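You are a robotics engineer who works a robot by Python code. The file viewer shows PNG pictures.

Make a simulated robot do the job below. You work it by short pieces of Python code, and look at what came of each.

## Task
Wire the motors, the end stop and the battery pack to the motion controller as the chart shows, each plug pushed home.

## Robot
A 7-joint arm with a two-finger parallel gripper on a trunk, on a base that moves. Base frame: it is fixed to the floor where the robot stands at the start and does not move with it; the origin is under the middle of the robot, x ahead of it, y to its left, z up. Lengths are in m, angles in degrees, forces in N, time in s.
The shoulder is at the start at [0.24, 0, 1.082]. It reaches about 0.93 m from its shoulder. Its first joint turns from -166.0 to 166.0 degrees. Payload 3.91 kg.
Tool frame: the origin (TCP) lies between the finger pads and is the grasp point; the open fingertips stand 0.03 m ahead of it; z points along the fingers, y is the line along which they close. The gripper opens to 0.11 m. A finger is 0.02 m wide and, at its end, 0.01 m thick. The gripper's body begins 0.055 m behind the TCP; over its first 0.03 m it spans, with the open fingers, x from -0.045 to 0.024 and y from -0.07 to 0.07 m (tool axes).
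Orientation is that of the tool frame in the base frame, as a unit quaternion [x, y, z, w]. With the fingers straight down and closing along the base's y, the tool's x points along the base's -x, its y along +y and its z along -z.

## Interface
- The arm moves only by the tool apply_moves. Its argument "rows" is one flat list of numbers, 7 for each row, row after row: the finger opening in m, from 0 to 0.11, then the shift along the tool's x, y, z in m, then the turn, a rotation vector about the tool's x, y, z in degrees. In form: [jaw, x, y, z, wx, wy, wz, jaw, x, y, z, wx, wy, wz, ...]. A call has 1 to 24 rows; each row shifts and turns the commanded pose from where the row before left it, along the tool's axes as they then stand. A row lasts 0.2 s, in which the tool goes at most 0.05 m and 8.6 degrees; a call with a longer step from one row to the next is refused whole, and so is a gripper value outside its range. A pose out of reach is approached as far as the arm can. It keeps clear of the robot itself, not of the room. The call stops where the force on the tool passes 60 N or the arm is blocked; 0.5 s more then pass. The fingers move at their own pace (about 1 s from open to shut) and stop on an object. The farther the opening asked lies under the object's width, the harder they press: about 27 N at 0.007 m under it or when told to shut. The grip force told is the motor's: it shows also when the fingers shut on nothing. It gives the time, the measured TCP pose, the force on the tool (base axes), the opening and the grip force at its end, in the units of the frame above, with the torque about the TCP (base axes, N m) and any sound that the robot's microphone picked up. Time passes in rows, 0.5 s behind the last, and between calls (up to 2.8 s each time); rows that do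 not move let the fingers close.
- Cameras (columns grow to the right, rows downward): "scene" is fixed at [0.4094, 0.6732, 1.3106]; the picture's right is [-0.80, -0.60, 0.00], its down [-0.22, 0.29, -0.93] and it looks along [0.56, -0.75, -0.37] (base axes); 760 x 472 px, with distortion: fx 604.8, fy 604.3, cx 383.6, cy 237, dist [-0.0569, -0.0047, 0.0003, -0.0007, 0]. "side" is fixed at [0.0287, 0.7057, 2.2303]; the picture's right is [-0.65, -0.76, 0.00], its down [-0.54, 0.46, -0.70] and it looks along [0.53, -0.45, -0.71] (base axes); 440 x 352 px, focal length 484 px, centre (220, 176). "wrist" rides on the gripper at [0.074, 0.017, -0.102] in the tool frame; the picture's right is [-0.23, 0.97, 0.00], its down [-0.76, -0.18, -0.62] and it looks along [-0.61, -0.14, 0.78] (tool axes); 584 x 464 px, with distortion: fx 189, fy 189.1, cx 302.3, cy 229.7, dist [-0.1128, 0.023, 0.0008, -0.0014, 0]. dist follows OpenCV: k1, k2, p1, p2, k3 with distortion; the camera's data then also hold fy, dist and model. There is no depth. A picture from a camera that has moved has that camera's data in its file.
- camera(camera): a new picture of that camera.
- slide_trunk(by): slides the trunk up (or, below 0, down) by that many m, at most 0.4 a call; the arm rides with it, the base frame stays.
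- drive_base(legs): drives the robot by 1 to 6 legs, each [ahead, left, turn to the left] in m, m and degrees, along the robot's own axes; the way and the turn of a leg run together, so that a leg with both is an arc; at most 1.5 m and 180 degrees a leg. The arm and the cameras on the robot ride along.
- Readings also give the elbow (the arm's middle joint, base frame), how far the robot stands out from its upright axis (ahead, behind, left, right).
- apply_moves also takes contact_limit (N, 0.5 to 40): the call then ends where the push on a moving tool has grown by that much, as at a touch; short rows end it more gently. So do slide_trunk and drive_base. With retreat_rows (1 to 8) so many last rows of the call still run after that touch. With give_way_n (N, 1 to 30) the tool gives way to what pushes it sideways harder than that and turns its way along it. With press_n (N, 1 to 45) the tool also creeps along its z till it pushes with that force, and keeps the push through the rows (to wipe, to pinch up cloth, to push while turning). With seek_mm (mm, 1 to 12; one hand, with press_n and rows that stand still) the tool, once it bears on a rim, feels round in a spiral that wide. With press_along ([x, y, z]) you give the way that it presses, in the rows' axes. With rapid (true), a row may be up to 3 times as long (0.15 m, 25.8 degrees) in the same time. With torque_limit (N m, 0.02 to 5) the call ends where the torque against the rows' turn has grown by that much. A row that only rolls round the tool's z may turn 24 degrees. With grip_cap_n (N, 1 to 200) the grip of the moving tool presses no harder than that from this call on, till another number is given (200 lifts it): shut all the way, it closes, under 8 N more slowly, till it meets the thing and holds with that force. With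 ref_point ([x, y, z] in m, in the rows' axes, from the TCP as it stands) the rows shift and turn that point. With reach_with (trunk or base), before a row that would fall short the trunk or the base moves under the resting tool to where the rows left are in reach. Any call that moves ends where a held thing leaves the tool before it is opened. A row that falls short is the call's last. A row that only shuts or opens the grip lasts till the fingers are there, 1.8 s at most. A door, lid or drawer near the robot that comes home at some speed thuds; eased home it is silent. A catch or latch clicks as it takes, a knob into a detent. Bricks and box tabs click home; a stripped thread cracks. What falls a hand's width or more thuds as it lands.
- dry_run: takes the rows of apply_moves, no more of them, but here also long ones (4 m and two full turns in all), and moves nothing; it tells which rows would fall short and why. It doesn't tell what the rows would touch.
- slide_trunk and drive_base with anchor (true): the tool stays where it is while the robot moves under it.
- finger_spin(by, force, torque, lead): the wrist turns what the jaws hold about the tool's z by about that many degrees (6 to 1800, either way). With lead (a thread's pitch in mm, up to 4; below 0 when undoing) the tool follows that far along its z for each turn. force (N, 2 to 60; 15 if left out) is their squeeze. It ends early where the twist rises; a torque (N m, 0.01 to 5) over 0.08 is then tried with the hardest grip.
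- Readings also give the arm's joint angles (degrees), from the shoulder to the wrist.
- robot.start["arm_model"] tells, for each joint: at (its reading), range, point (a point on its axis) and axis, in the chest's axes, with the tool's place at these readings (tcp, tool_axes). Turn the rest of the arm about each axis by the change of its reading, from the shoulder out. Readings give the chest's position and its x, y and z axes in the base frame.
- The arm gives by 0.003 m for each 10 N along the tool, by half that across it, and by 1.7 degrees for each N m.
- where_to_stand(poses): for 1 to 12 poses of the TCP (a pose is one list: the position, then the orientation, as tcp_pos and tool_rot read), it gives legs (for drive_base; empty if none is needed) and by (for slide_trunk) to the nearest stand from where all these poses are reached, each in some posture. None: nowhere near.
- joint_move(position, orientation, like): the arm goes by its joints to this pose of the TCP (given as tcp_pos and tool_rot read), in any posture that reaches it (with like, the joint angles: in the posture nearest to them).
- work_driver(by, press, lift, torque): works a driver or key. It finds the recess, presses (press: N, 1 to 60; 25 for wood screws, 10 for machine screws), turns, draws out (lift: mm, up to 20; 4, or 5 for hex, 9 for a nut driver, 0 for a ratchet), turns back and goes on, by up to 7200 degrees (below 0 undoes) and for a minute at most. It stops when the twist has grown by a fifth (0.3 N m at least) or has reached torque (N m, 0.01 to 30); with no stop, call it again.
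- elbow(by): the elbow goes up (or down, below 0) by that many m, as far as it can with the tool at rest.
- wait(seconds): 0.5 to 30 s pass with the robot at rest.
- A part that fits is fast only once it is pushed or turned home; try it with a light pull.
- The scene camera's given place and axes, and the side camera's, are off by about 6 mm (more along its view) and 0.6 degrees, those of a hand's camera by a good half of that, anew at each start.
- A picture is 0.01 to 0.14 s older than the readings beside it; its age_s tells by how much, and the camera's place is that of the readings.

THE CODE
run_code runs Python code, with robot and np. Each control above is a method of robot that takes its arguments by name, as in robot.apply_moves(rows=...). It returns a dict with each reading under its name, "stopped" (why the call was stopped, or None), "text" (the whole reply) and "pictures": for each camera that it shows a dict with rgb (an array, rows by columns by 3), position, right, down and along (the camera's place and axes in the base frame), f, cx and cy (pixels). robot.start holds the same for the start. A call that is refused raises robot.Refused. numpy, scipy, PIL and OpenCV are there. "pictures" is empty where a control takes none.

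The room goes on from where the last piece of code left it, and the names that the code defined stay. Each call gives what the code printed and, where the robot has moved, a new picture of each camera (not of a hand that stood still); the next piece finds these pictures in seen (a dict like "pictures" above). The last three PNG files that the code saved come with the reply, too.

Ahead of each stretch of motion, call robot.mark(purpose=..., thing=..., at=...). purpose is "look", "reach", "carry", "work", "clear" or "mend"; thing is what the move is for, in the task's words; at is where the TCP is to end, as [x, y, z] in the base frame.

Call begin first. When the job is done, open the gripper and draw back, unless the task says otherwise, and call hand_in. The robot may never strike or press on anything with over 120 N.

Request:
begin()

```text
The code runs in /workdir/runs/start0.
time_s: 0.0
tcp_pos: [0.4859, 0.181, 1.0678]
tool_rot: [0.001, 1.0, 0.0, 0.0]
force: [0.3, -0.5, 0.1]
ft_torque: [-0.01, 0.05, -0.03]
opening: 0.11
finger_force: 0.1
joint angles: [-105.2, 102.1, 60.2, 131.5, 60.6, 103.0, 147.0]
elbow: [0.1825, 0.3426, 1.1757]
trunk travel left (down, up): [-0.597, 0.085]
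robot x, y, heading: [-0.002, -0.0002, 0.1]
stands out: [0.536, 0.34, 0.42, 0.34]
chest position: [0.1412, -0.0, 1.0827]
chest axes: [[1.0, 0.0, 0.0], [0.0, 1.0, 0.0], [0.0, 0.0, 1.0]]
at 0 s; pictures: scene, wrist, side
```

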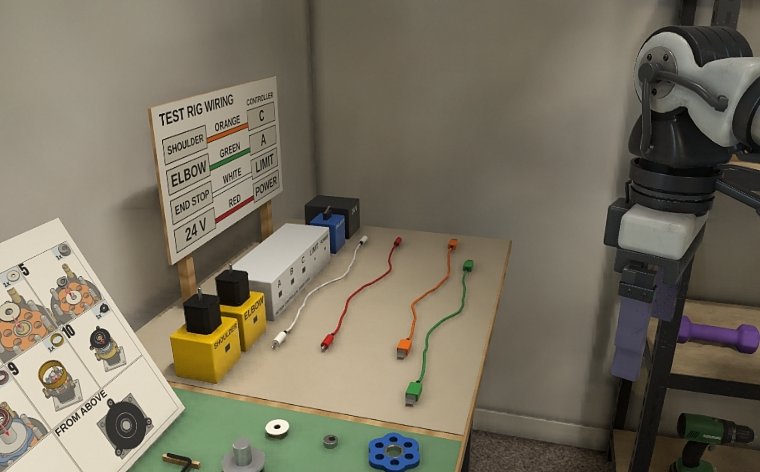

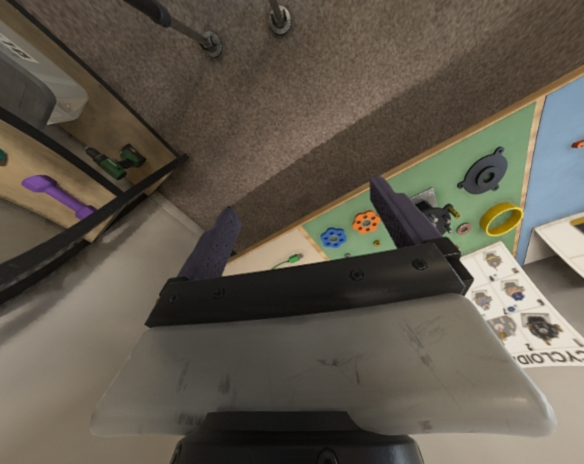

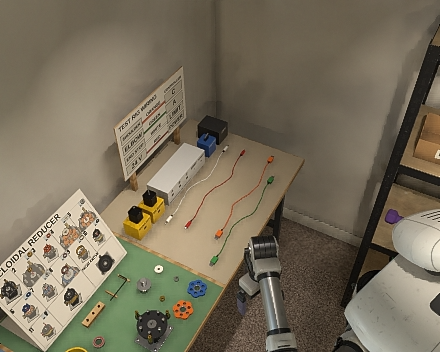

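```python
import cv2, json
from PIL import Image
print(robot.start.keys())
for k,v in robot.start.items():
    if k not in ('pictures','text'): print(k, v)
for k,p in robot.start['pictures'].items():
    print(k, {a:b for a,b in p.items() if a!='rgb'})
def crop(p,x0,y0,x1,y1,s,name):
    im=p['rgb'] if isinstance(p,dict) else p
    c=cv2.resize(np.ascontiguousarray(im[y0:y1,x0:x1]),None,fx=s,fy=s,interpolation=cv2.INTER_CUBIC)
    Image.fromarray(c).save(name)
P0=robot.start['pictures']
crop(P0['scene'],140,60,380,280,4,'a.png')
crop(P0['scene'],160,180,520,420,4,'b.png')
crop(P0['side'],110,100,310,280,6,'c.png')
```

```text
dict_keys(['stopped', 'text', 'time_s', 'tcp_pos', 'tool_rot', 'force', 'ft_torque', 'opening', 'finger_force', 'joint angles', 'elbow', 'trunk travel left (down, up)', 'robot x, y, heading', 'stands out', 'chest position', 'chest axes', 'pictures', 'arm_model'])
stopped None
time_s 0.0
tcp_pos [0.4859, 0.181, 1.0678]
tool_rot [0.001, 1.0, 0.0, 0.0]
force [0.3, -0.5, 0.1]
ft_torque [-0.01, 0.05, -0.03]
opening 0.11
finger_force 0.1
joint angles [-105.2, 102.1, 60.2, 131.5, 60.6, 103.0, 147.0]
elbow [0.1825, 0.3426, 1.1757]
trunk travel left (down, up) [-0.597, 0.085]
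robot x, y, heading [-0.002, -0.0002, 0.1]
stands out [0.536, 0.34, 0.42, 0.34]
chest position [0.1412, -0.0, 1.0827]
chest axes [[1.0, 0.0, 0.0], [0.0, 1.0, 0.0], [0.0, 0.0, 1.0]]
arm_model {'at': [-105.15, 102.11, 60.22, 131.5, 60.57, 102.99, 146.99], 'range': [[-164.0, 164.0], [-66.0, 124.0], [-147.0, 147.0], [2.0, 147.0], [-164.0, 164.0], [-115.0, 115.0], [-172.0, 172.0]], 'point': [[0.1, 0.0, 0.1], [0.1, 0.0, 0.0], [0.0724, 0.1019, 0.0227], [0.0385, 0.3442, 0.0926], [0.1461, 0.311, 0.1354], [0.3462, 0.181, 0.1905], [0.3462, 0.181, 0.1205]], 'axis': [[0.0, 0.0, -1.0], [0.9652, 0.2614, 0.0], [-0.2556, 0.9438, 0.2098], [0.4319, 0.3056, -0.8486], [0.8172, -0.5307, 0.2248], [0.5446, 0.8387, 0.0001], [0.0001, 0.0, -1.0]], 'slides': [False, False, False, False, False, False, False], 'tcp': [0.3462, 0.181, -0.0145], 'tool_axes': [[-1.0, -0.0001, -0.0001], [-0.0001, 1.0, 0.0], [0.0001, 0.0, -1.0]]}
scene {'position': array([0.4094, 0.6732, 1.3106]), 'right': array([-0.8016, -0.5979,  0.    ]), 'down': array([-0.22  ,  0.2949, -0.9299]), 'along': array([ 0.556 , -0.7454, -0.3679]), 'f': 604.8, 'cx': 383.6, 'cy': 237.0, 'fy': 604.3, 'dist': array([-0.0569, -0.0047,  0.0003, -0.0007,  0.    ]), 'model': 'radial', 'age_s': 0.109}
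wrist {'position': array([0.4117, 0.1973, 1.171 ]), 'right': array([ 2.258e-01,  9.742e-01, -5.000e-04]), 'down': array([ 0.7622, -0.1764,  0.6229]), 'along': array([ 0.6067, -0.141 , -0.7823]), 'f': 189.0, 'cx': 302.3, 'cy': 229.7, 'fy': 189.1, 'dist': array([-0.1128,  0.023 ,  0.0008, -0.0014,  0.    ]), 'model': 'radial', 'age_s': 0.109}
side {'position': array([0.0287, 0.7057, 2.2303]), 'right': array([-0.6486, -0.7611,  0.    ]), 'down': array([-0.5437,  0.4633, -0.6999]), 'along': array([ 0.5327, -0.4539, -0.7143]), 'f': 483.6, 'cx': 220.0, 'cy': 176.0, 'age_s': 0.099}
at 0 s; pictures: a.png, b.png, c.png
```

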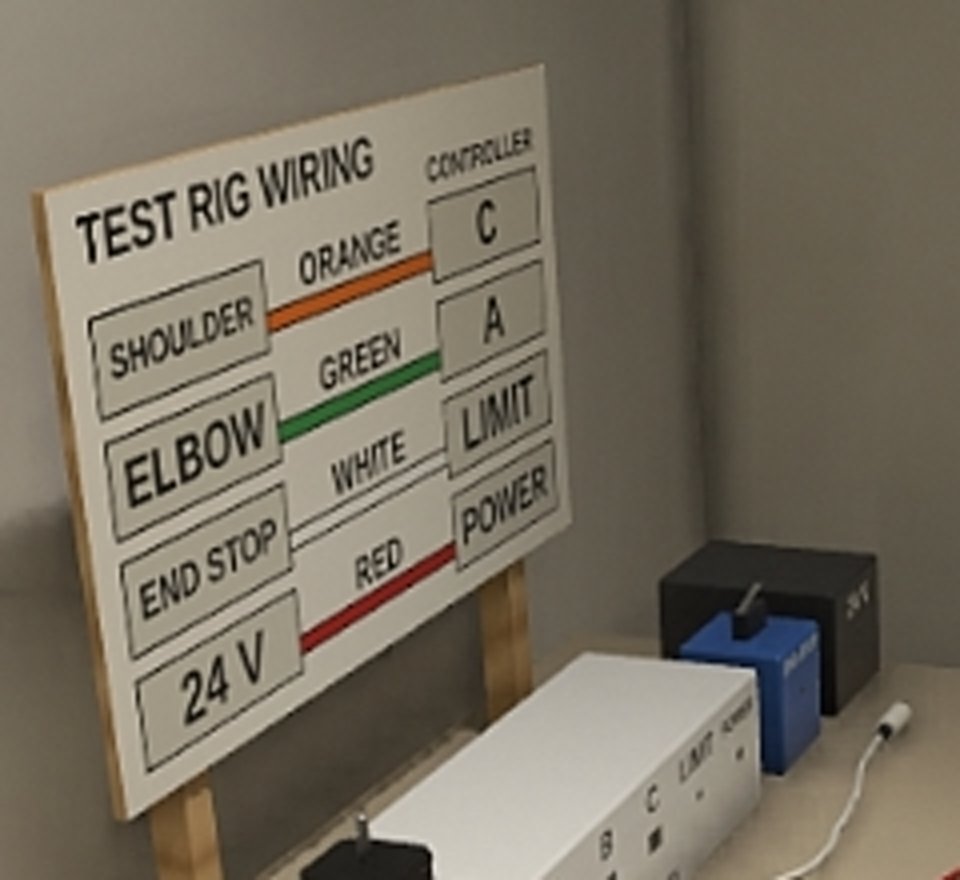

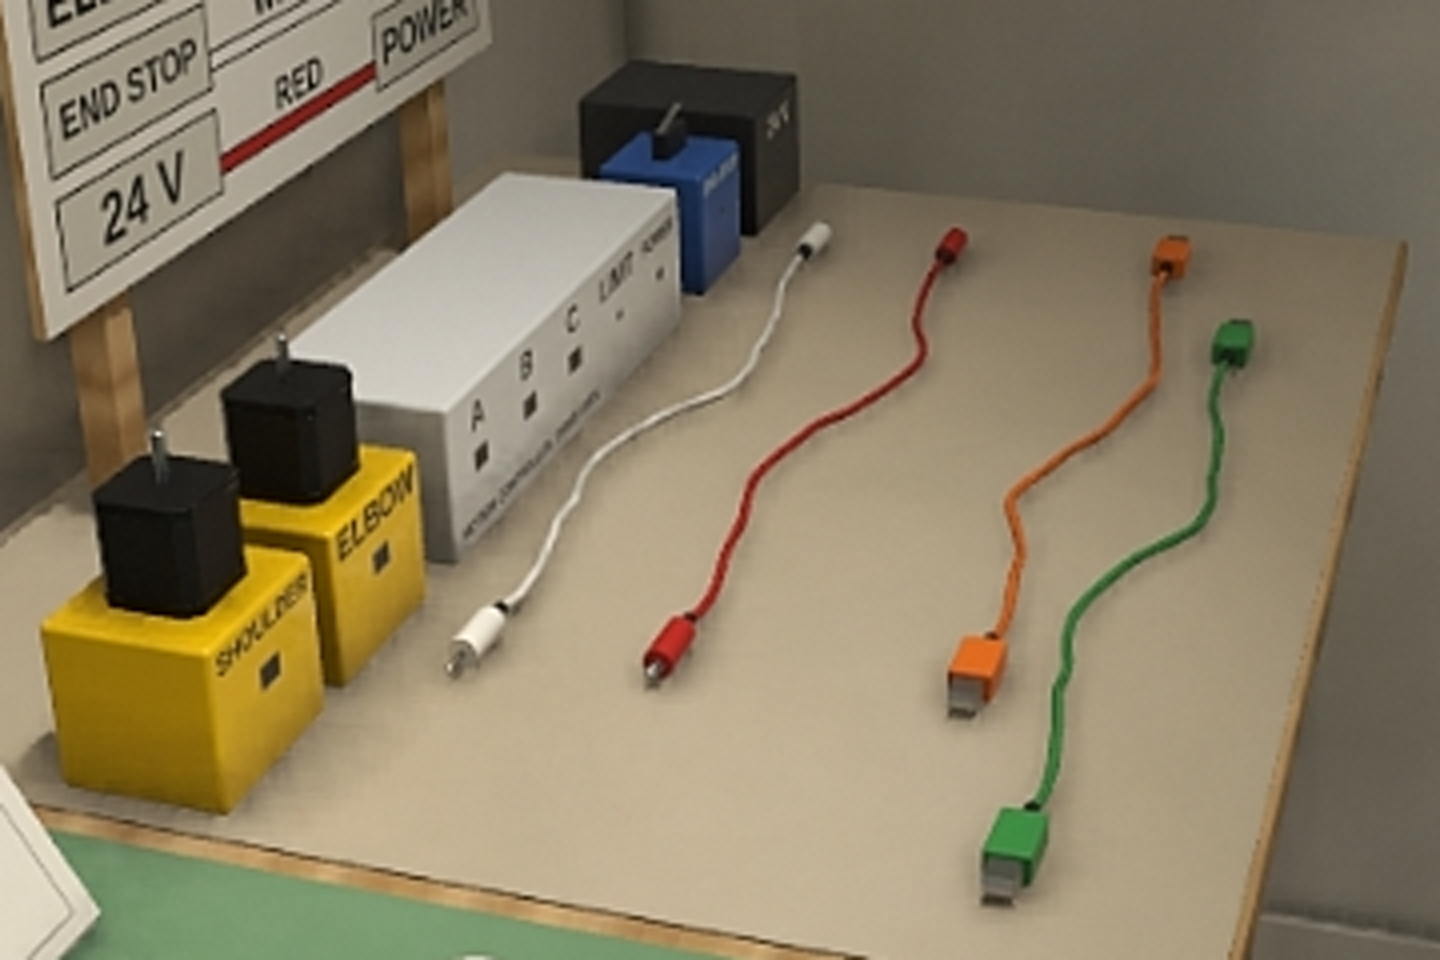

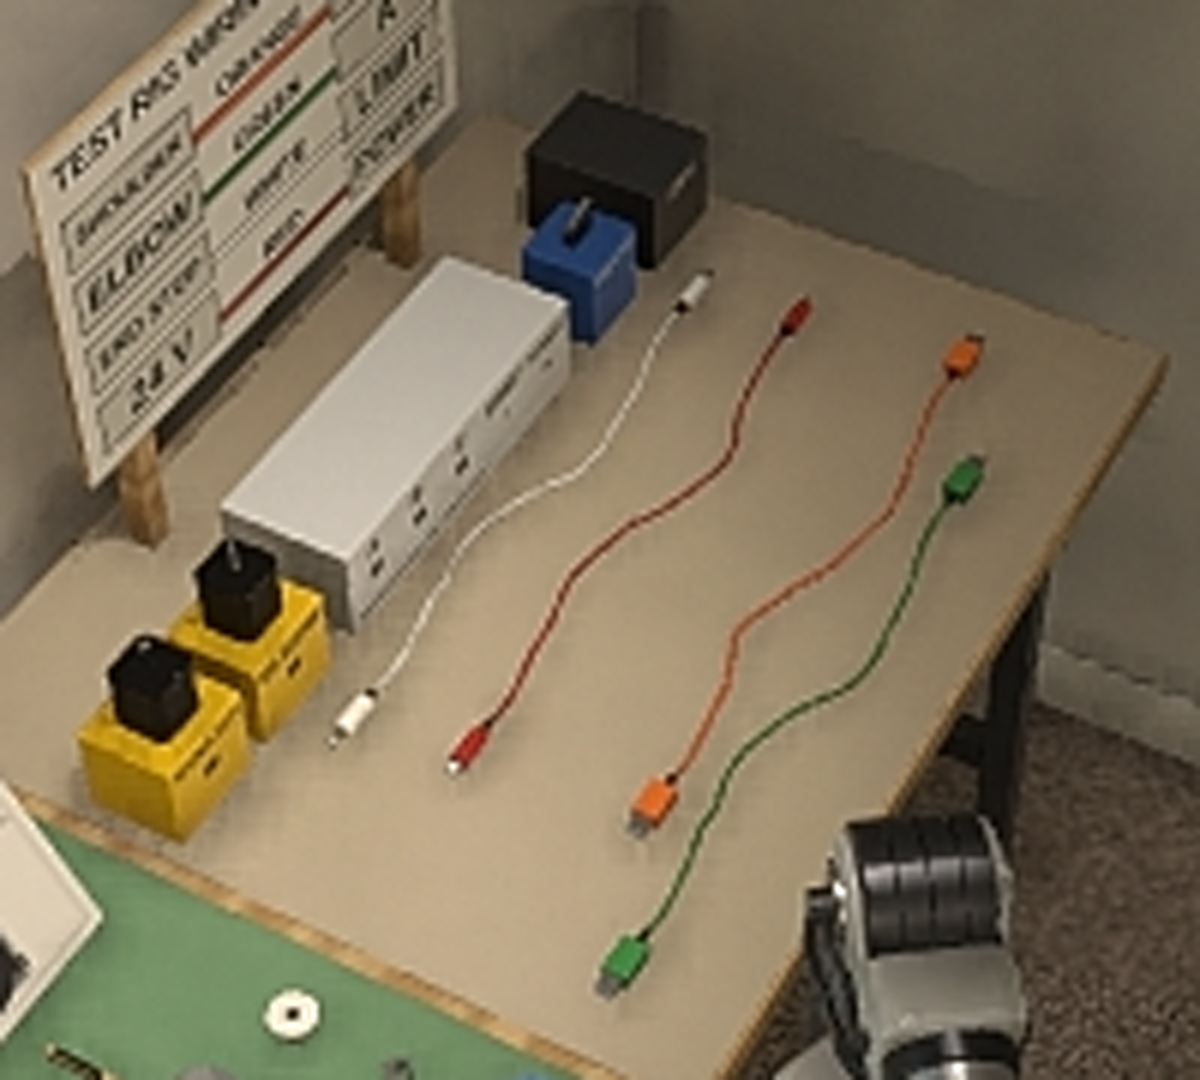

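```python
from scipy.spatial.transform import Rotation as Rot
from scipy.optimize import least_squares
def Kof(p): return np.array([[p['f'],0,p['cx']],[0,p.get('fy',p['f']),p['cy']],[0,0,1.]])
def Dof(p): return np.array(p.get('dist',np.zeros(5)),float)
def Rof(p): 
    M=np.array([p['right'],p['down'],p['along']],float); u,s,vt=np.linalg.svd(M); return u@vt
def ray(p,uv):
    n=cv2.undistortPointsIter(np.array([[uv]],float),Kof(p),Dof(p),None,None,(cv2.TERM_CRITERIA_COUNT|cv2.TERM_CRITERIA_EPS,100,1e-10))[0,0]
    d=Rof(p).T@np.array([n[0],n[1],1]); return np.array(p['position'],float), d/np.linalg.norm(d)
def proj(p,X):
    X=np.atleast_2d(np.array(X,float)); c=(X-p['position'])@Rof(p).T
    uv,_=cv2.projectPoints(c,np.zeros(3),np.zeros(3),Kof(p),Dof(p)); return uv[:,0]
def tri(obs):
    A=np.zeros((3,3));b=np.zeros(3);rs=[ray(p,uv) for p,uv in obs]
    for o,d in rs:
        M=np.eye(3)-np.outer(d,d);A+=M;b+=M@o
    X=np.linalg.solve(A,b)
    return X,[np.linalg.norm(np.cross(X-o,d)) for o,d in rs]
def onz(p,uv,z):
    o,d=ray(p,uv); return o+d*(z-o[2])/d[2]
def avg(cam,n=12):
    ps=[robot.camera(camera=cam)['pictures'][cam] for i in range(n)]
    p=dict(ps[-1]); p['rgbf']=np.mean([q['rgb'].astype(np.float32) for q in ps],0); p['rgb']=np.clip(p['rgbf']+.5,0,255).astype(np.uint8); return p
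r=robot.camera(camera='scene'); print(r['text'])
S0=avg('scene');D0=avg('side')
r=robot.camera(camera='scene'); print(r['text'])
np.set_printoptions(precision=4,suppress=True)
def b2(u,v): return (160+(u+.5)/4-.5,180+(v+.5)/4-.5)
def c2(u,v): return (110+(u+.5)/6-.5,100+(v+.5)/6-.5)
F={'sh':((270,671),(211,767)),'el':((381,557),(294,665)),'A':((482,456),(377,567)),'B':((530,406),(419,515)),'C':((575,360),(461,463)),'LIM':((620,315),(507,412)),'POW':((660,273),(547,362)),
'wL':((480,632),(354,713)),'wR':((816,239),(696,290)),'rL':((670,646),(470,745)),'rR':((953,245),(796,317)),'oL':((977,661),(655,800)),'oR':((1171,255),(962,357)),'gL':((1015,842),(625,958)),'gR':((1233,342),(963,481)),
'tabcorner':((1405,242),(1166,355)),'ctrlTFL':((447,412),(349,560)),'ctrlTFR':((676,190),(568,302)),'ctrlTBR':((508,173),(449,256)),'shBFL':((226,812),(181,840)),'ctrlBFL':((455,562),(354,630)),'shTFL':((207,641),(168,767))}
for k,(a,b) in F.items():
    X,e=tri([(S0,b2(*a)),(D0,c2(*b))]); print(k,X,np.round(e,4))
crop(S0,160,270,300,390,9,'a.png')
crop(S0,270,180,410,300,9,'b.png')
crop(S0,380,225,500,415,6,'c.png')
```

```text
taken
taken
sh [1.0481 0.1997 0.8349] [0.0007 0.0007]
el [1.0852 0.1122 0.8308] [0.0009 0.0009]
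A [1.1205 0.0215 0.8286] [0.0011 0.0011]
B [ 1.1401 -0.0278  0.8282] [0.0009 0.0009]
C [ 1.1616 -0.0796  0.8264] [0.0008 0.0008]
LIM [ 1.1817 -0.134   0.8254] [0.0017 0.0017]
POW [ 1.2021 -0.1862  0.8258] [0.0014 0.0014]
wL [1.0519 0.0926 0.7986] [0.0008 0.0008]
wR [ 1.2205 -0.34    0.7908] [0.0019 0.0019]
rL [0.9856 0.0512 0.7959] [0.0011 0.0011]
rR [ 1.1487 -0.3748  0.7933] [0.0014 0.0014]
oL [ 0.8749 -0.0073  0.8004] [0.0018 0.0018]
oR [ 1.0414 -0.438   0.7923] [0.0019 0.0019]
gL [0.7972 0.0814 0.7994] [0.0014 0.0014]
gR [ 0.952  -0.3505  0.7937] [0.0022 0.0022]
tabcorner [ 0.9545 -0.5607  0.7816] [0.0018 0.0018]
ctrlTFL [1.1099 0.0488 0.8636] [0.0014 0.0014]
ctrlTFR [ 1.2107 -0.2119  0.8619] [0.0025 0.0025]
ctrlTBR [ 1.3023 -0.1786  0.8615] [0.0017 0.0017]
shBFL [1.0436 0.2301 0.7919] [0.0002 0.0002]
ctrlBFL [1.1158 0.0466 0.7887] [0.0006 0.0006]
shTFL [1.043  0.2295 0.864 ] [0.0001 0.0001]
at 0 s; pictures: a.png, b.png, c.png
```

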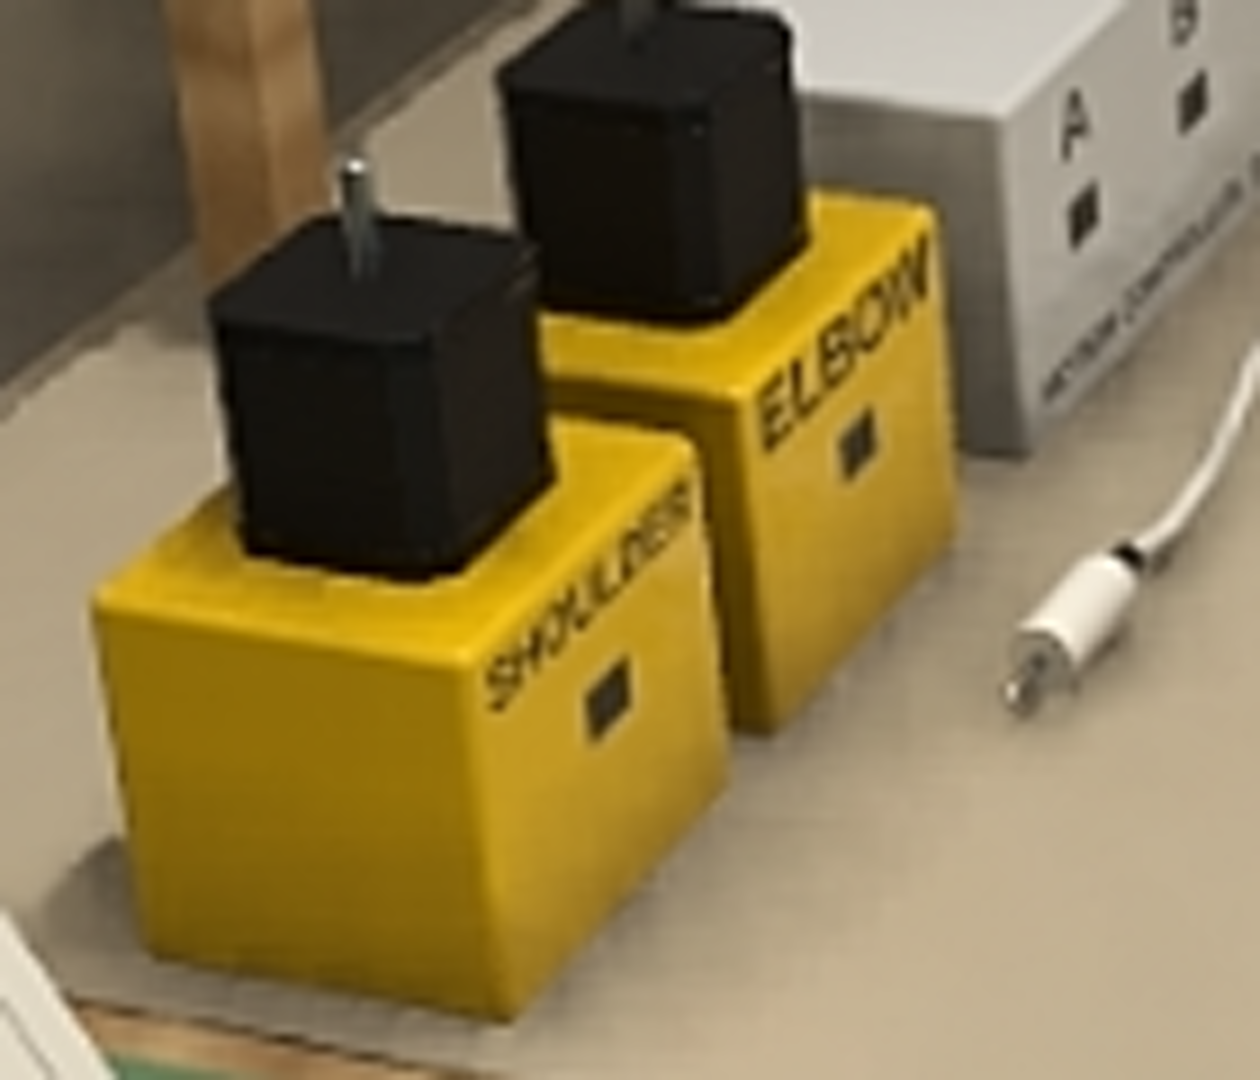

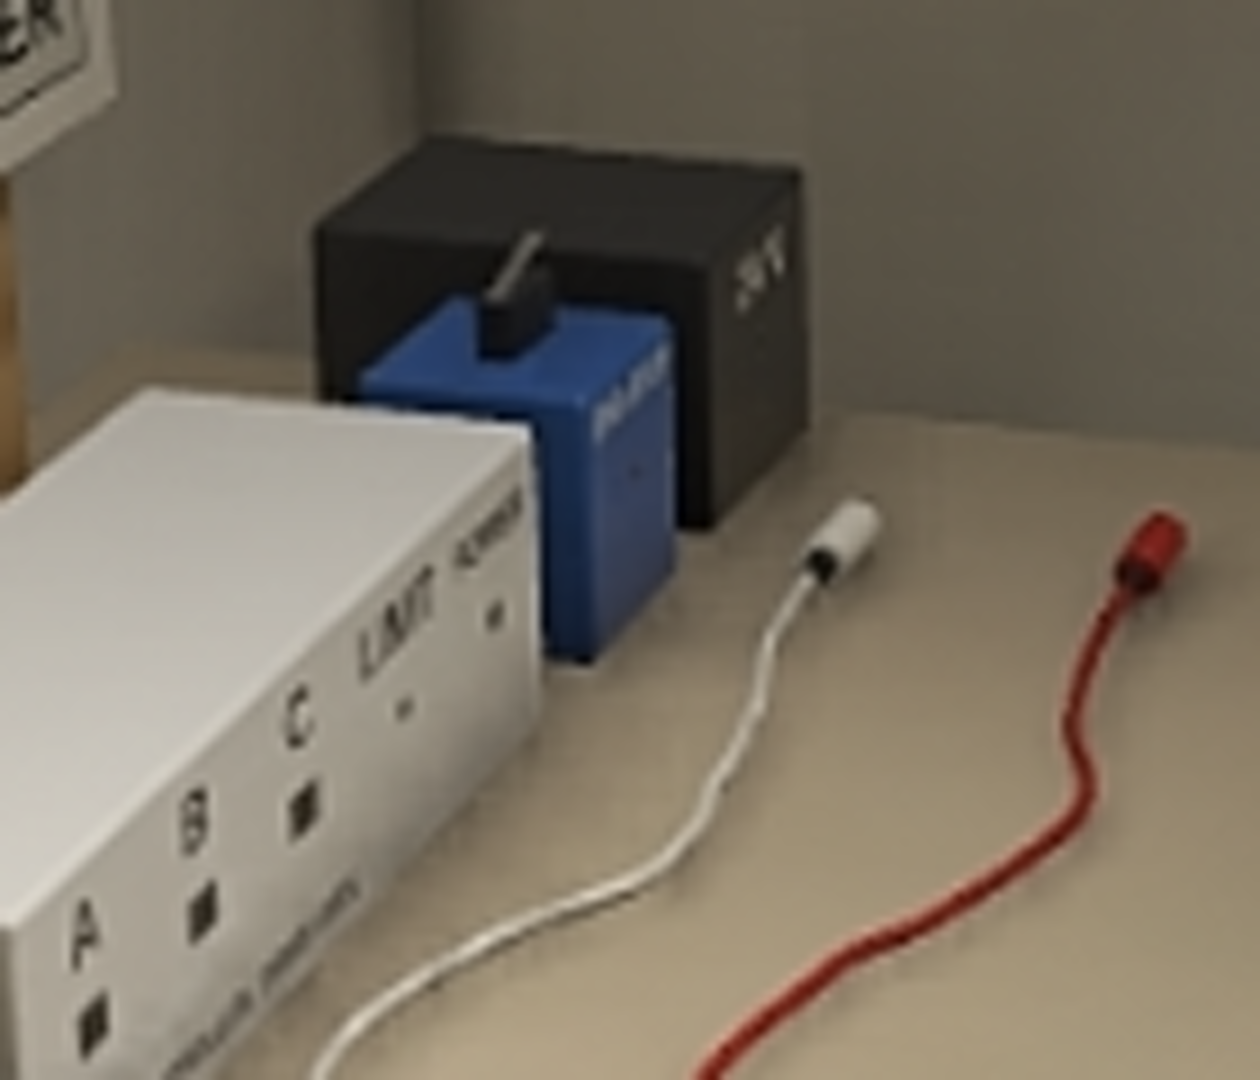

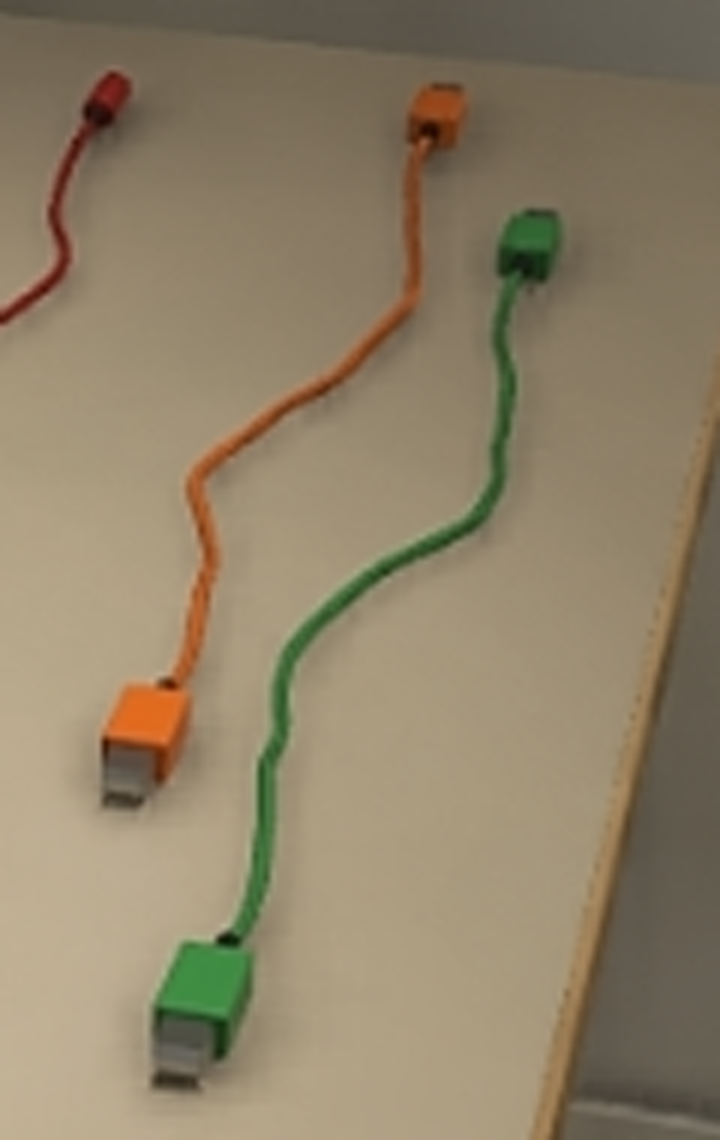

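```python
W0=avg('wrist')
def gam(p,g=0.6): return (255*(p['rgb']/255.)**g).astype(np.uint8)
crop(gam(D0),0,0,440,352,3,'a.png')
crop(gam(S0),380,0,760,472,2.6,'b.png')
crop(gam(W0),0,0,584,464,2.4,'c.png')
```

```text
at 0 s; pictures: a.png, b.png, c.png
```

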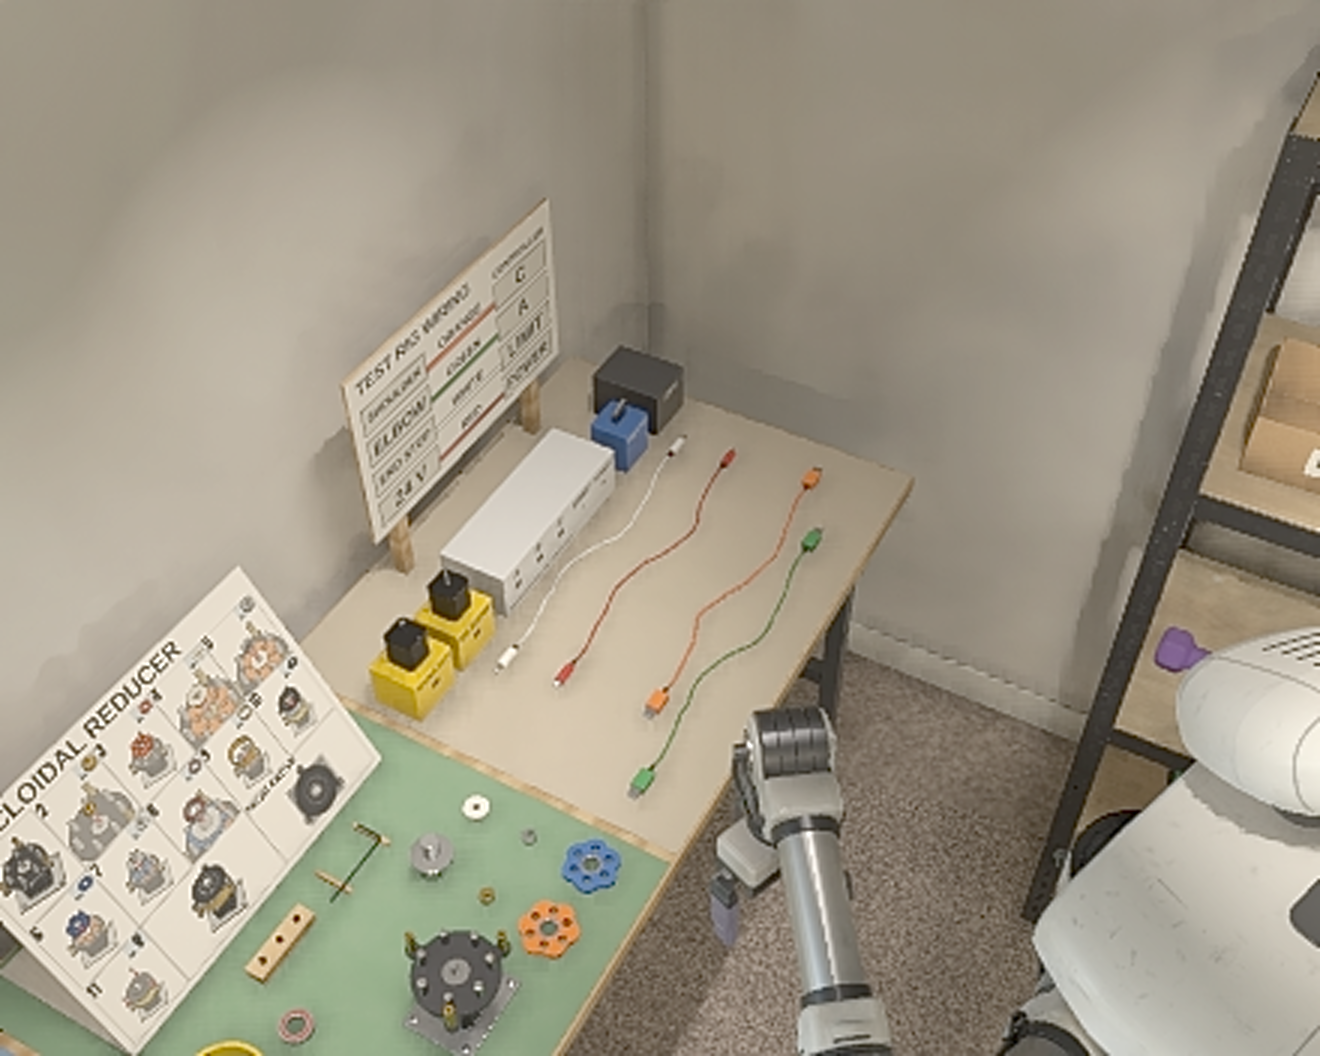

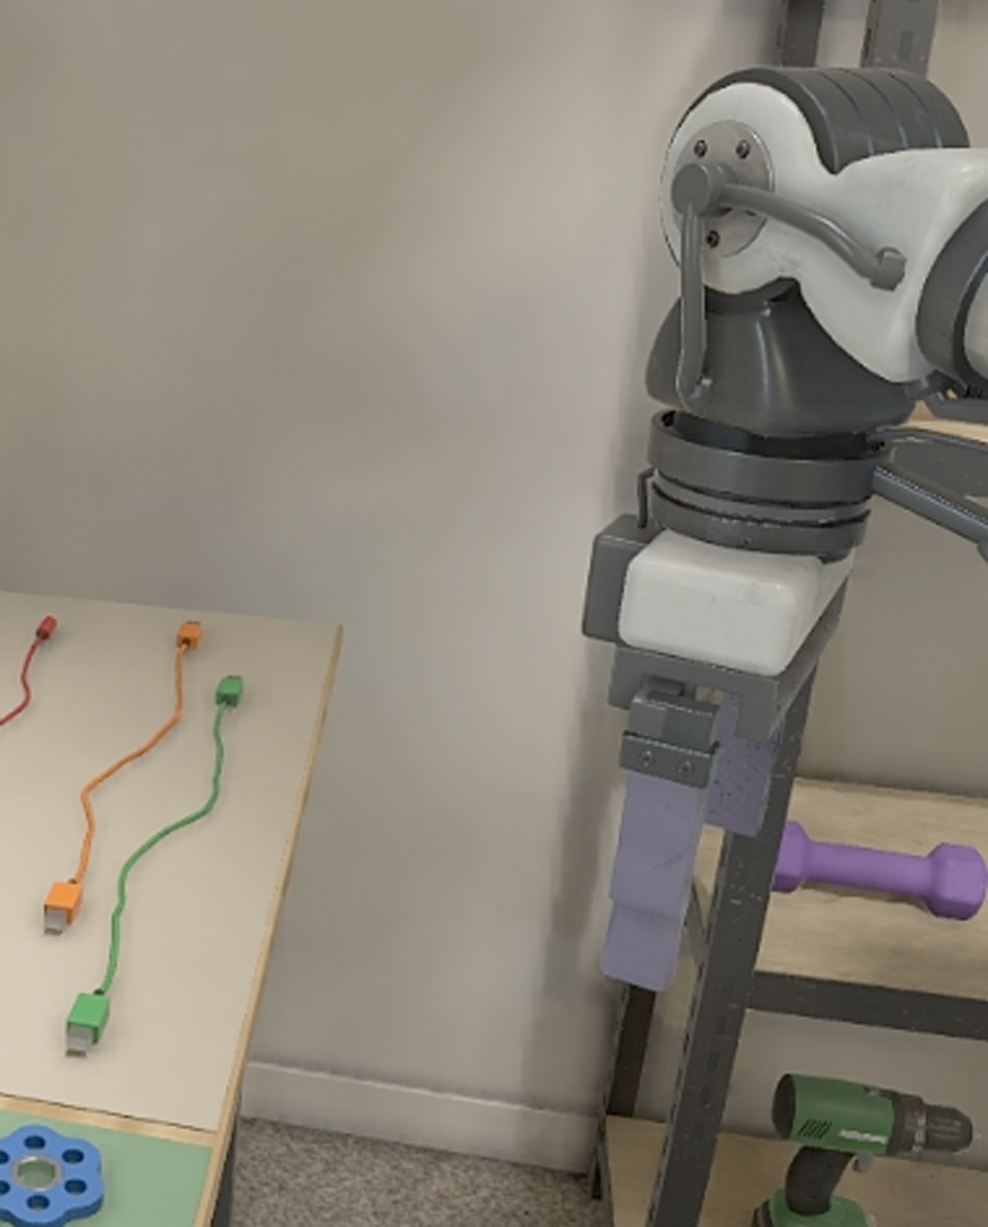

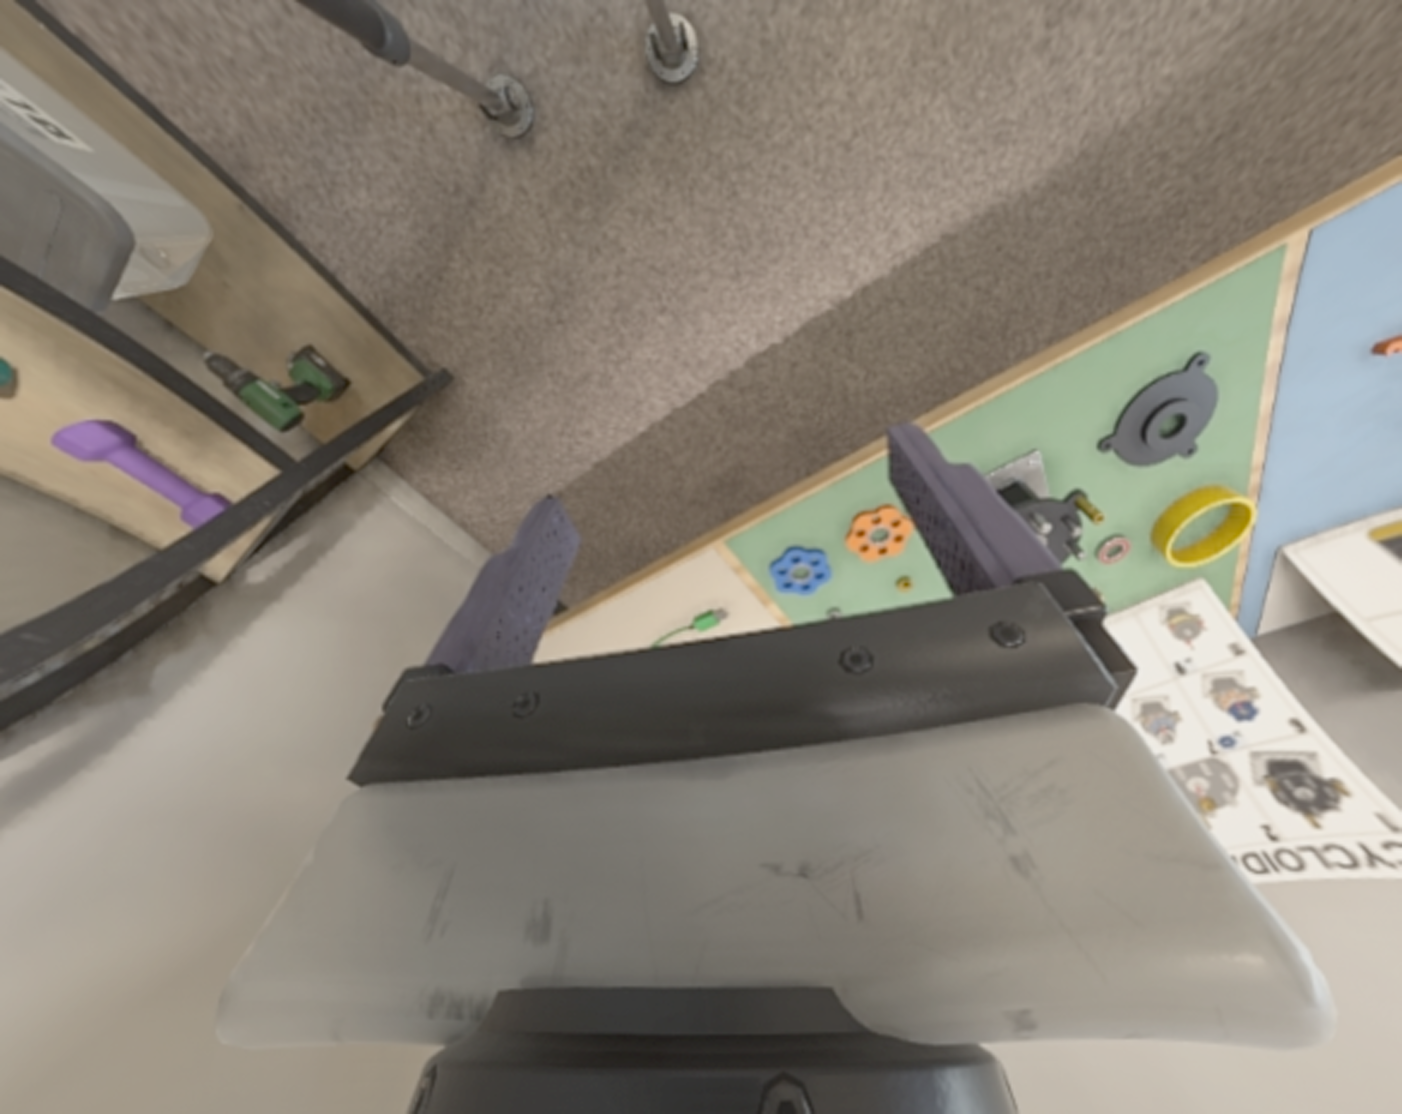

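```python
TH=np.radians(21.3)
def setTH(t):
    global TH,U,V,Z,RT
    TH=t;U=np.array([np.cos(TH),np.sin(TH),0]);V=np.array([-np.sin(TH),np.cos(TH),0]);Z=np.array([0,0,1.]);RT=np.array([U,V,Z])
setTH(TH)
def T(X): return np.asarray(X)@RT.T
def Bs(X): return np.asarray(X,float)@RT
print('shelf foot',T(onz(D0,(1030/3,918/3),0)),T(onz(W0,(450/2.4,377/2.4),0)))
print('shelf edge',T(onz(W0,(60/2.4,15/2.4),0.1)),T(onz(W0,(420/2.4,365/2.4),0.1)))
print('feet',onz(W0,(508/2.4,105/2.4),0.03),onz(W0,(672/2.4,47/2.4),0.03))
print('wall',T(onz(D0,(860/3,655/3),0)),T(onz(D0,(1075/3,745/3),0)))
print('corner',T(onz(D0,(912/3,480/3),0.785)),T(onz(D0,(672/3,857/3),0.785)),T(onz(D0,(552/3,1050/3),0.785)))
print('leg',T(onz(W0,(567/2.4,606/2.4),0)))
for k,(a,b) in F.items():
    X,e=tri([(S0,b2(*a)),(D0,c2(*b))]); print(k,T(X))
print('chart',T(tri([(S0,(151,108)),(D0,(345/3,383/3))])[0]),T(tri([(S0,(276,76)),(D0,(549/3,200/3))])[0]))
print('board',T(tri([(S0,(59,218)),(D0,(240/3,568/3))])[0]),T(tri([(S0,(185,408)),(D0,(381/3,758/3))])[0]))
print('shaft',T(tri([(S0,b2(158,433)),(D0,c2(145,647))])[0]),T(tri([(S0,b2(283,338)),(D0,c2(231,545))])[0]))
AM=robot.start['arm_model']
Pj=np.array(AM['point']);Aj=np.array(AM['axis']);Aj/=np.linalg.norm(Aj,axis=1)[:,None];q0=np.array(AM['at']);QR=np.array(AM['range'])
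def fk(q):
    R=np.eye(3);t=np.zeros(3);pts=[]
    for i in range(7):
        pts.append(R@Pj[i]+t)
        Ri=Rot.from_rotvec(Aj[i]*np.radians(q[i]-q0[i])).as_matrix()
        t=t+R@(Pj[i]-Ri@Pj[i]);R=R@Ri
    return R@np.array(AM['tcp'])+t,R@np.array(AM['tool_axes']).T,np.array(pts)
print(fk(np.zeros(7)))
```

```text
shelf foot [ 0.3223 -0.7569  0.    ] [ 0.3286 -0.7602  0.    ]
shelf edge [-0.3597 -0.7051  0.1   ] [ 0.2751 -0.7288  0.1   ]
feet [ 0.1276 -0.1669  0.03  ] [0.1278 0.1642 0.03  ]
wall [ 0.8018 -1.1549  0.    ] [ 0.3617 -1.1442  0.    ]
corner [ 0.6796 -0.8575  0.785 ] [ 0.6927 -0.1437  0.785 ] [0.6949 0.1163 0.785 ]
leg [ 1.1072 -1.1237  0.    ]
sh [ 1.0491 -0.1947  0.8349]
el [ 1.0518 -0.2896  0.8308]
A [ 1.0517 -0.387   0.8286]
B [ 1.0521 -0.4401  0.8282]
C [ 1.0534 -0.4961  0.8264]
LIM [ 1.0523 -0.5541  0.8254]
POW [ 1.0523 -0.6101  0.8258]
wL [ 1.0137 -0.2959  0.7986]
wR [ 1.0136 -0.7601  0.7908]
rL [ 0.9369 -0.3103  0.7959]
rR [ 0.9341 -0.7665  0.7933]
oL [ 0.8125 -0.3247  0.8004]
oR [ 0.8112 -0.7864  0.7923]
gL [ 0.7723 -0.2138  0.7994]
gR [ 0.7596 -0.6723  0.7937]
tabcorner [ 0.6856 -0.8692  0.7816]
ctrlTFL [ 1.0518 -0.3577  0.8636]
ctrlTFR [ 1.051  -0.6372  0.8619]
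ctrlTBR [ 1.1485 -0.6395  0.8615]
shBFL [ 1.0559 -0.1648  0.7919]
ctrlBFL [ 1.0565 -0.3619  0.7887]
shTFL [ 1.0551 -0.1651  0.864 ]
chart [ 1.2092 -0.3114  1.1587] [ 1.2036 -0.7486  1.1559]
board [ 1.2053 -0.0909  1.0582] [ 1.0582 -0.0896  0.8013]
shaft [ 1.0837 -0.1948  0.9275] [ 1.0875 -0.2905  0.9229]
(array([ 0.0998, -0.    , -0.9251]), array([[-1.    , -0.0001, -0.0002],
       [-0.0001,  1.    ,  0.    ],
       [ 0.0002,  0.    , -1.    ]]), array([[ 0.1   ,  0.    ,  0.1   ],
       [ 0.1   ,  0.    ,  0.    ],
       [ 0.1   ,  0.    , -0.108 ],
       [ 0.1353, -0.0001, -0.36  ],
       [ 0.0999, -0.0001, -0.4752],
       [ 0.0999, -0.0001, -0.7201],
       [ 0.0999, -0.    , -0.7901]]))
at 0 s; pictures: none, as the robot has not moved
```

```python
def pose(r): return np.array(r['tcp_pos'],float),Rot.from_quat(r['tool_rot']).as_matrix()
p0,R0=pose(robot.start)
def tool_on_x(p,uv,x,pp,RR):
    o,d=ray(p,uv);o=RR.T@(o-pp);d=RR.T@d;return o+d*(x-o[0])/d[0]
for n,uv,x in [('railL',(350,778),.024),('railR',(1112,705),.024),('railL2',(420,678),.024),('railR2',(1045,585),.024),('greyL',(220,1020),.022),('greyR',(1335,1010),.022),('tipL',(552,497),.01),('tipR',(889,428),.01),('tipRo',(915,425),.01)]:
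    print(n,tool_on_x(W0,(uv[0]/2.4,uv[1]/2.4),x,p0,R0))
print('cam in tool',R0.T@(W0['position']-p0),Rof(W0)@R0)
def Rtool(yaw,lam=10,roll=0):
    # yaw: heading of plug from +u ; lam lean back
    l=np.radians(lam)
    M=np.array([[-np.cos(l),0,-np.sin(l)],[0,1,0],[np.sin(l),0,-np.cos(l)]]).T
    return Rot.from_euler('z',TH+np.radians(yaw)).as_matrix()@Rot.from_euler('x',roll,degrees=True).as_matrix()@M
def ik(p,R,chest,qi,Rc=np.eye(3),ez=0.10):
    pc=Rc.T@(p-chest);Rr=Rc.T@R
    def f(q):
        a,b,pts=fk(q)
        return np.r_[(a-pc)*100,Rot.from_matrix(b@Rr.T).as_rotvec()*30,(pts[3][2]-ez)*2]
    s=least_squares(f,np.clip(qi,QR[:,0]+1,QR[:,1]-1),bounds=(QR[:,0],QR[:,1]));return s.x,np.linalg.norm(s.fun[:6])
tg={'wL':(0.975,-0.296,.815,90),'LIM':(1.03,-0.554,.85,0),'rL':(.937,-.31,.815,90),'oR':(.811,-.786,.815,-90),'C':(1.03,-.496,.85,0),'oL':(.812,-.325,.815,90),'SH':(1.03,-.195,.85,0),'gR':(.76,-.672,.815,-90),'gL':(.772,-.214,.815,90),'wR':(.975,-.76,.815,-90),'24':(1.03,-.79,.85,0)}
for base in [(0.25,-0.29)]:
    b=Bs([*base,0]);print(b);chest=b+[0.143,0,1.0827]
    for k,t in tg.items():
        q,e=ik(Bs(t[:3]),Rtool(t[3]),chest,np.array([-60,100,60,90,-110,-90,-40-t[3]]));print(k,np.round(q),round(e,3),T(fk(q)[2][3]+chest))
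```

```text
railL [ 0.024  -0.0526 -0.0764]
railR [ 0.024   0.0486 -0.0781]
railL2 [ 0.024  -0.05   -0.0585]
railR2 [ 0.024   0.0509 -0.059 ]
greyL [ 0.022  -0.0516 -0.1012]
greyR [ 0.022  0.049 -0.101]
tipL [ 0.01   -0.0587  0.0259]
tipR [0.01   0.0524 0.0255]
tipRo [0.01   0.06   0.0242]
cam in tool [ 0.0742  0.0162 -0.1032] [[-0.2239  0.9746  0.0005]
 [-0.7625 -0.1748 -0.6229]
 [-0.607  -0.1398  0.7823]]
[ 0.3383 -0.1794  0.    ]
wL [ -71.  109.  116.  103.  -97.  -68. -138.] 0.0 [ 0.7224 -0.1326  1.1827]
LIM [-44. 108. 113.  93. -99. -63. -66.] 0.0 [ 0.8077 -0.2731  1.1827]
rL [ -75.  108.  114.  111.  -94.  -70. -144.] 0.0 [ 0.7084 -0.1194  1.1827]
oR [ -18.  109.  116.  103. -103.  -51.   -9.] 0.0 [ 0.8203 -0.429   1.1827]
C [-52. 108. 112.  97. -97. -62. -63.] 0.0 [ 0.7898 -0.2278  1.1827]
oL [ -86.  108.  111.  135.  -85.  -72. -159.] 0.0 [ 0.6549 -0.08    1.1827]
SH [ -82.  108.  114.   92. -104.  -58.  -26.] 0.0 [ 0.6733 -0.0918  1.1827]
gR [-36. 108. 111. 126. -89. -53. -19.] 0.0 [ 0.8191 -0.3203  1.1827]
gL [-107.  108.  111.  137.  -81.  -70. -141.] 0.0 [ 0.5323 -0.0352  1.1827]
wR [ -15.  110.  130.   76. -129.  -51.   27.] 0.0 [ 0.8177 -0.4439  1.1827]
24 [  -1.  110.  140.   59. -128.  -60.  -62.] 0.0 [ 0.7946 -0.5182  1.1827]
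at 0 s; pictures: none, as the robot has not moved
```

```python
robot.mark(purpose='reach',thing='plug of the white lead',at=[0.824,0.002,1.068])
r=robot.drive_base(legs=[[0.34,-0.18,0]])
print(r['text'])
last=r
```

```text
time_s: 2.7
tcp_pos: [0.82, 0.0042, 1.0676]
tool_rot: [-0.004, 1.0, 0.0, -0.001]
force: [0.1, -0.6, -0.3]
ft_torque: [0.04, -0.02, -0.02]
opening: 0.11
finger_force: 0.0
joint angles: [-105.2, 102.1, 60.2, 131.5, 60.6, 103.0, 147.0]
elbow: [0.5117, 0.1654, 1.1753]
trunk travel left (down, up): [-0.597, 0.085]
robot x, y, heading: [0.3337, -0.1777, 0.8]
stands out: [0.537, 0.34, 0.42, 0.34]
chest position: [0.4742, -0.18, 1.0819]
chest axes: [[1.0, 0.0063, -0.0002], [-0.0063, 1.0, 0.0002], [0.0002, -0.0002, 1.0]]
at 3 s; pictures: scene, wrist, side
```

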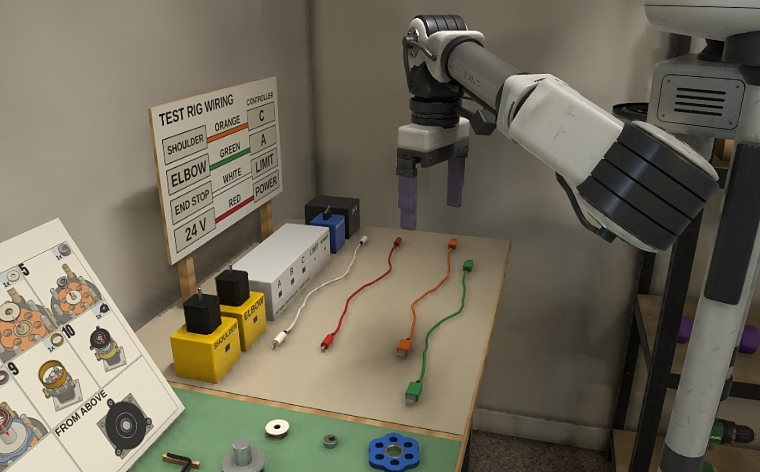

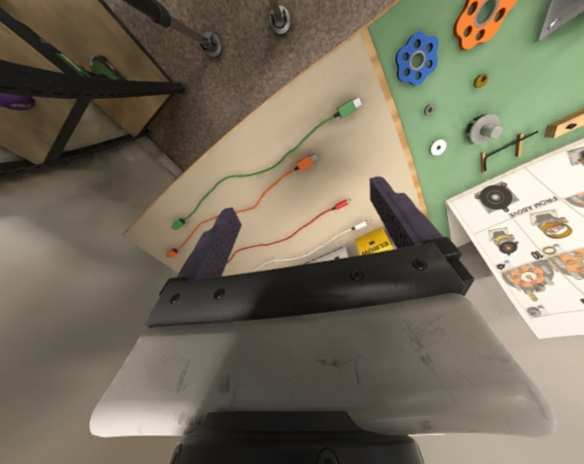

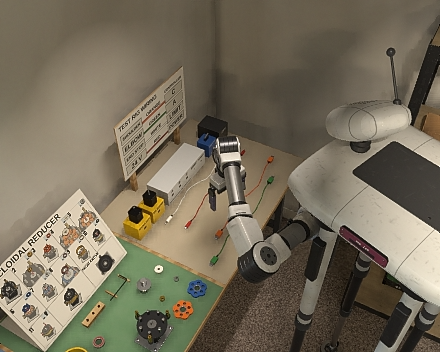

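```python
LOG={}
LOG['s0']=dict(p=p0,R=R0,wrist=W0,scene=S0,side=D0,r=robot.start)
def snap(name,cams=('wrist','scene'),n=8):
    p,R=pose(last);LOG[name]=dict(p=p,R=R,r={k:v for k,v in last.items() if k!='pictures'})
    for c in cams: LOG[name][c]=avg(c,n)
    return LOG[name]
snap('s1',('wrist','scene','side'))
chest=np.array(last['chest position']);Rc=np.array(last['chest axes']).T
qc=np.array(last['joint angles'])
for t in [(0.92,-0.33,0.93,20,15),(0.9,-0.33,0.95,0,20),(0.95,-0.33,0.93,45,10)]:
    q,e=ik(Bs(t[:3]),Rtool(t[3],t[4]),chest,np.array([-60,100,100,110,-100,-70,-40-t[3]]),Rc);print(t,np.round(q),e)
    a=T(fk(qc)[0]+chest);b=np.array(t[:3])
    for s in np.linspace(0,1,7):
        x=T(fk(qc+(q-qc)*s)[0]+chest);l=np.clip((x-a)@(b-a)/((b-a)@(b-a)),0,1);print('  ',x,round(np.linalg.norm(x-a-l*(b-a)),3))
def mkrows(pa,Ra,poses,jaws):
    rows=[]
    for (p,R),j in zip(poses,jaws):
        rows+= [float(j),*map(float,Ra.T@(p-pa)),*map(float,Rot.from_matrix(Ra.T@R).as_rotvec(degrees=True))];pa,Ra=p,R
    return rows
pa,Ra=pose(last)
ps=[(Bs(tg[k][:3]),Rtool(tg[k][3])) for k in ['wL','LIM','rL','LIM','oR']]
print(robot.dry_run(rows=mkrows(pa,Ra,ps,[.05]*5))['text'])
crop(LOG['s1']['wrist'],140,70,420,280,5,'a.png')
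crop(gam(LOG['s1']['scene']),380,90,510,240,7,'b.png')
```

```text
(0.92, -0.33, 0.93, 20, 15) [-87. 106.  91. 123. -88. -77. -79.] 1.488403132171076e-13
   [ 0.7647 -0.2968  1.0675] 0.0
   [ 0.7638 -0.431   1.0915] 0.136
   [ 0.8057 -0.5102  1.1678] 0.239
   [ 0.9054 -0.5139  1.2086] 0.291
   [ 1.0015 -0.4623  1.1534] 0.264
   [ 1.013  -0.3926  1.0296] 0.15
   [ 0.9201 -0.3335  0.9301] 0.003
(0.9, -0.33, 0.95, 0, 20) [-95. 106.  87. 130. -87. -72. -60.] 3.347750299119355e-14
   [ 0.7647 -0.2968  1.0675] 0.0
   [ 0.7562 -0.426   1.0897] 0.131
   [ 0.787  -0.5039  1.1648] 0.23
   [ 0.8745 -0.5095  1.2124] 0.279
   [ 0.9661 -0.4602  1.1708] 0.255
   [ 0.9843 -0.392   1.0557] 0.149
   [ 0.9001 -0.3333  0.9501] 0.003
(0.95, -0.33, 0.93, 45, 10) [-80. 106.  93. 113. -94. -82. -98.] 3.958343818375547e-14
   [ 0.7647 -0.2968  1.0675] 0.0
   [ 0.7735 -0.4355  1.0987] 0.142
   [ 0.8314 -0.5122  1.1828] 0.253
   [ 0.9479 -0.5074  1.2202] 0.306
   [ 1.0492 -0.4492  1.152 ] 0.268
   [ 1.0519 -0.3816  1.0206] 0.146
   [ 0.9501 -0.3337  0.9301] 0.004
every row is in reach
at 3 s; pictures: scene, wrist, side, a.png, b.png
```

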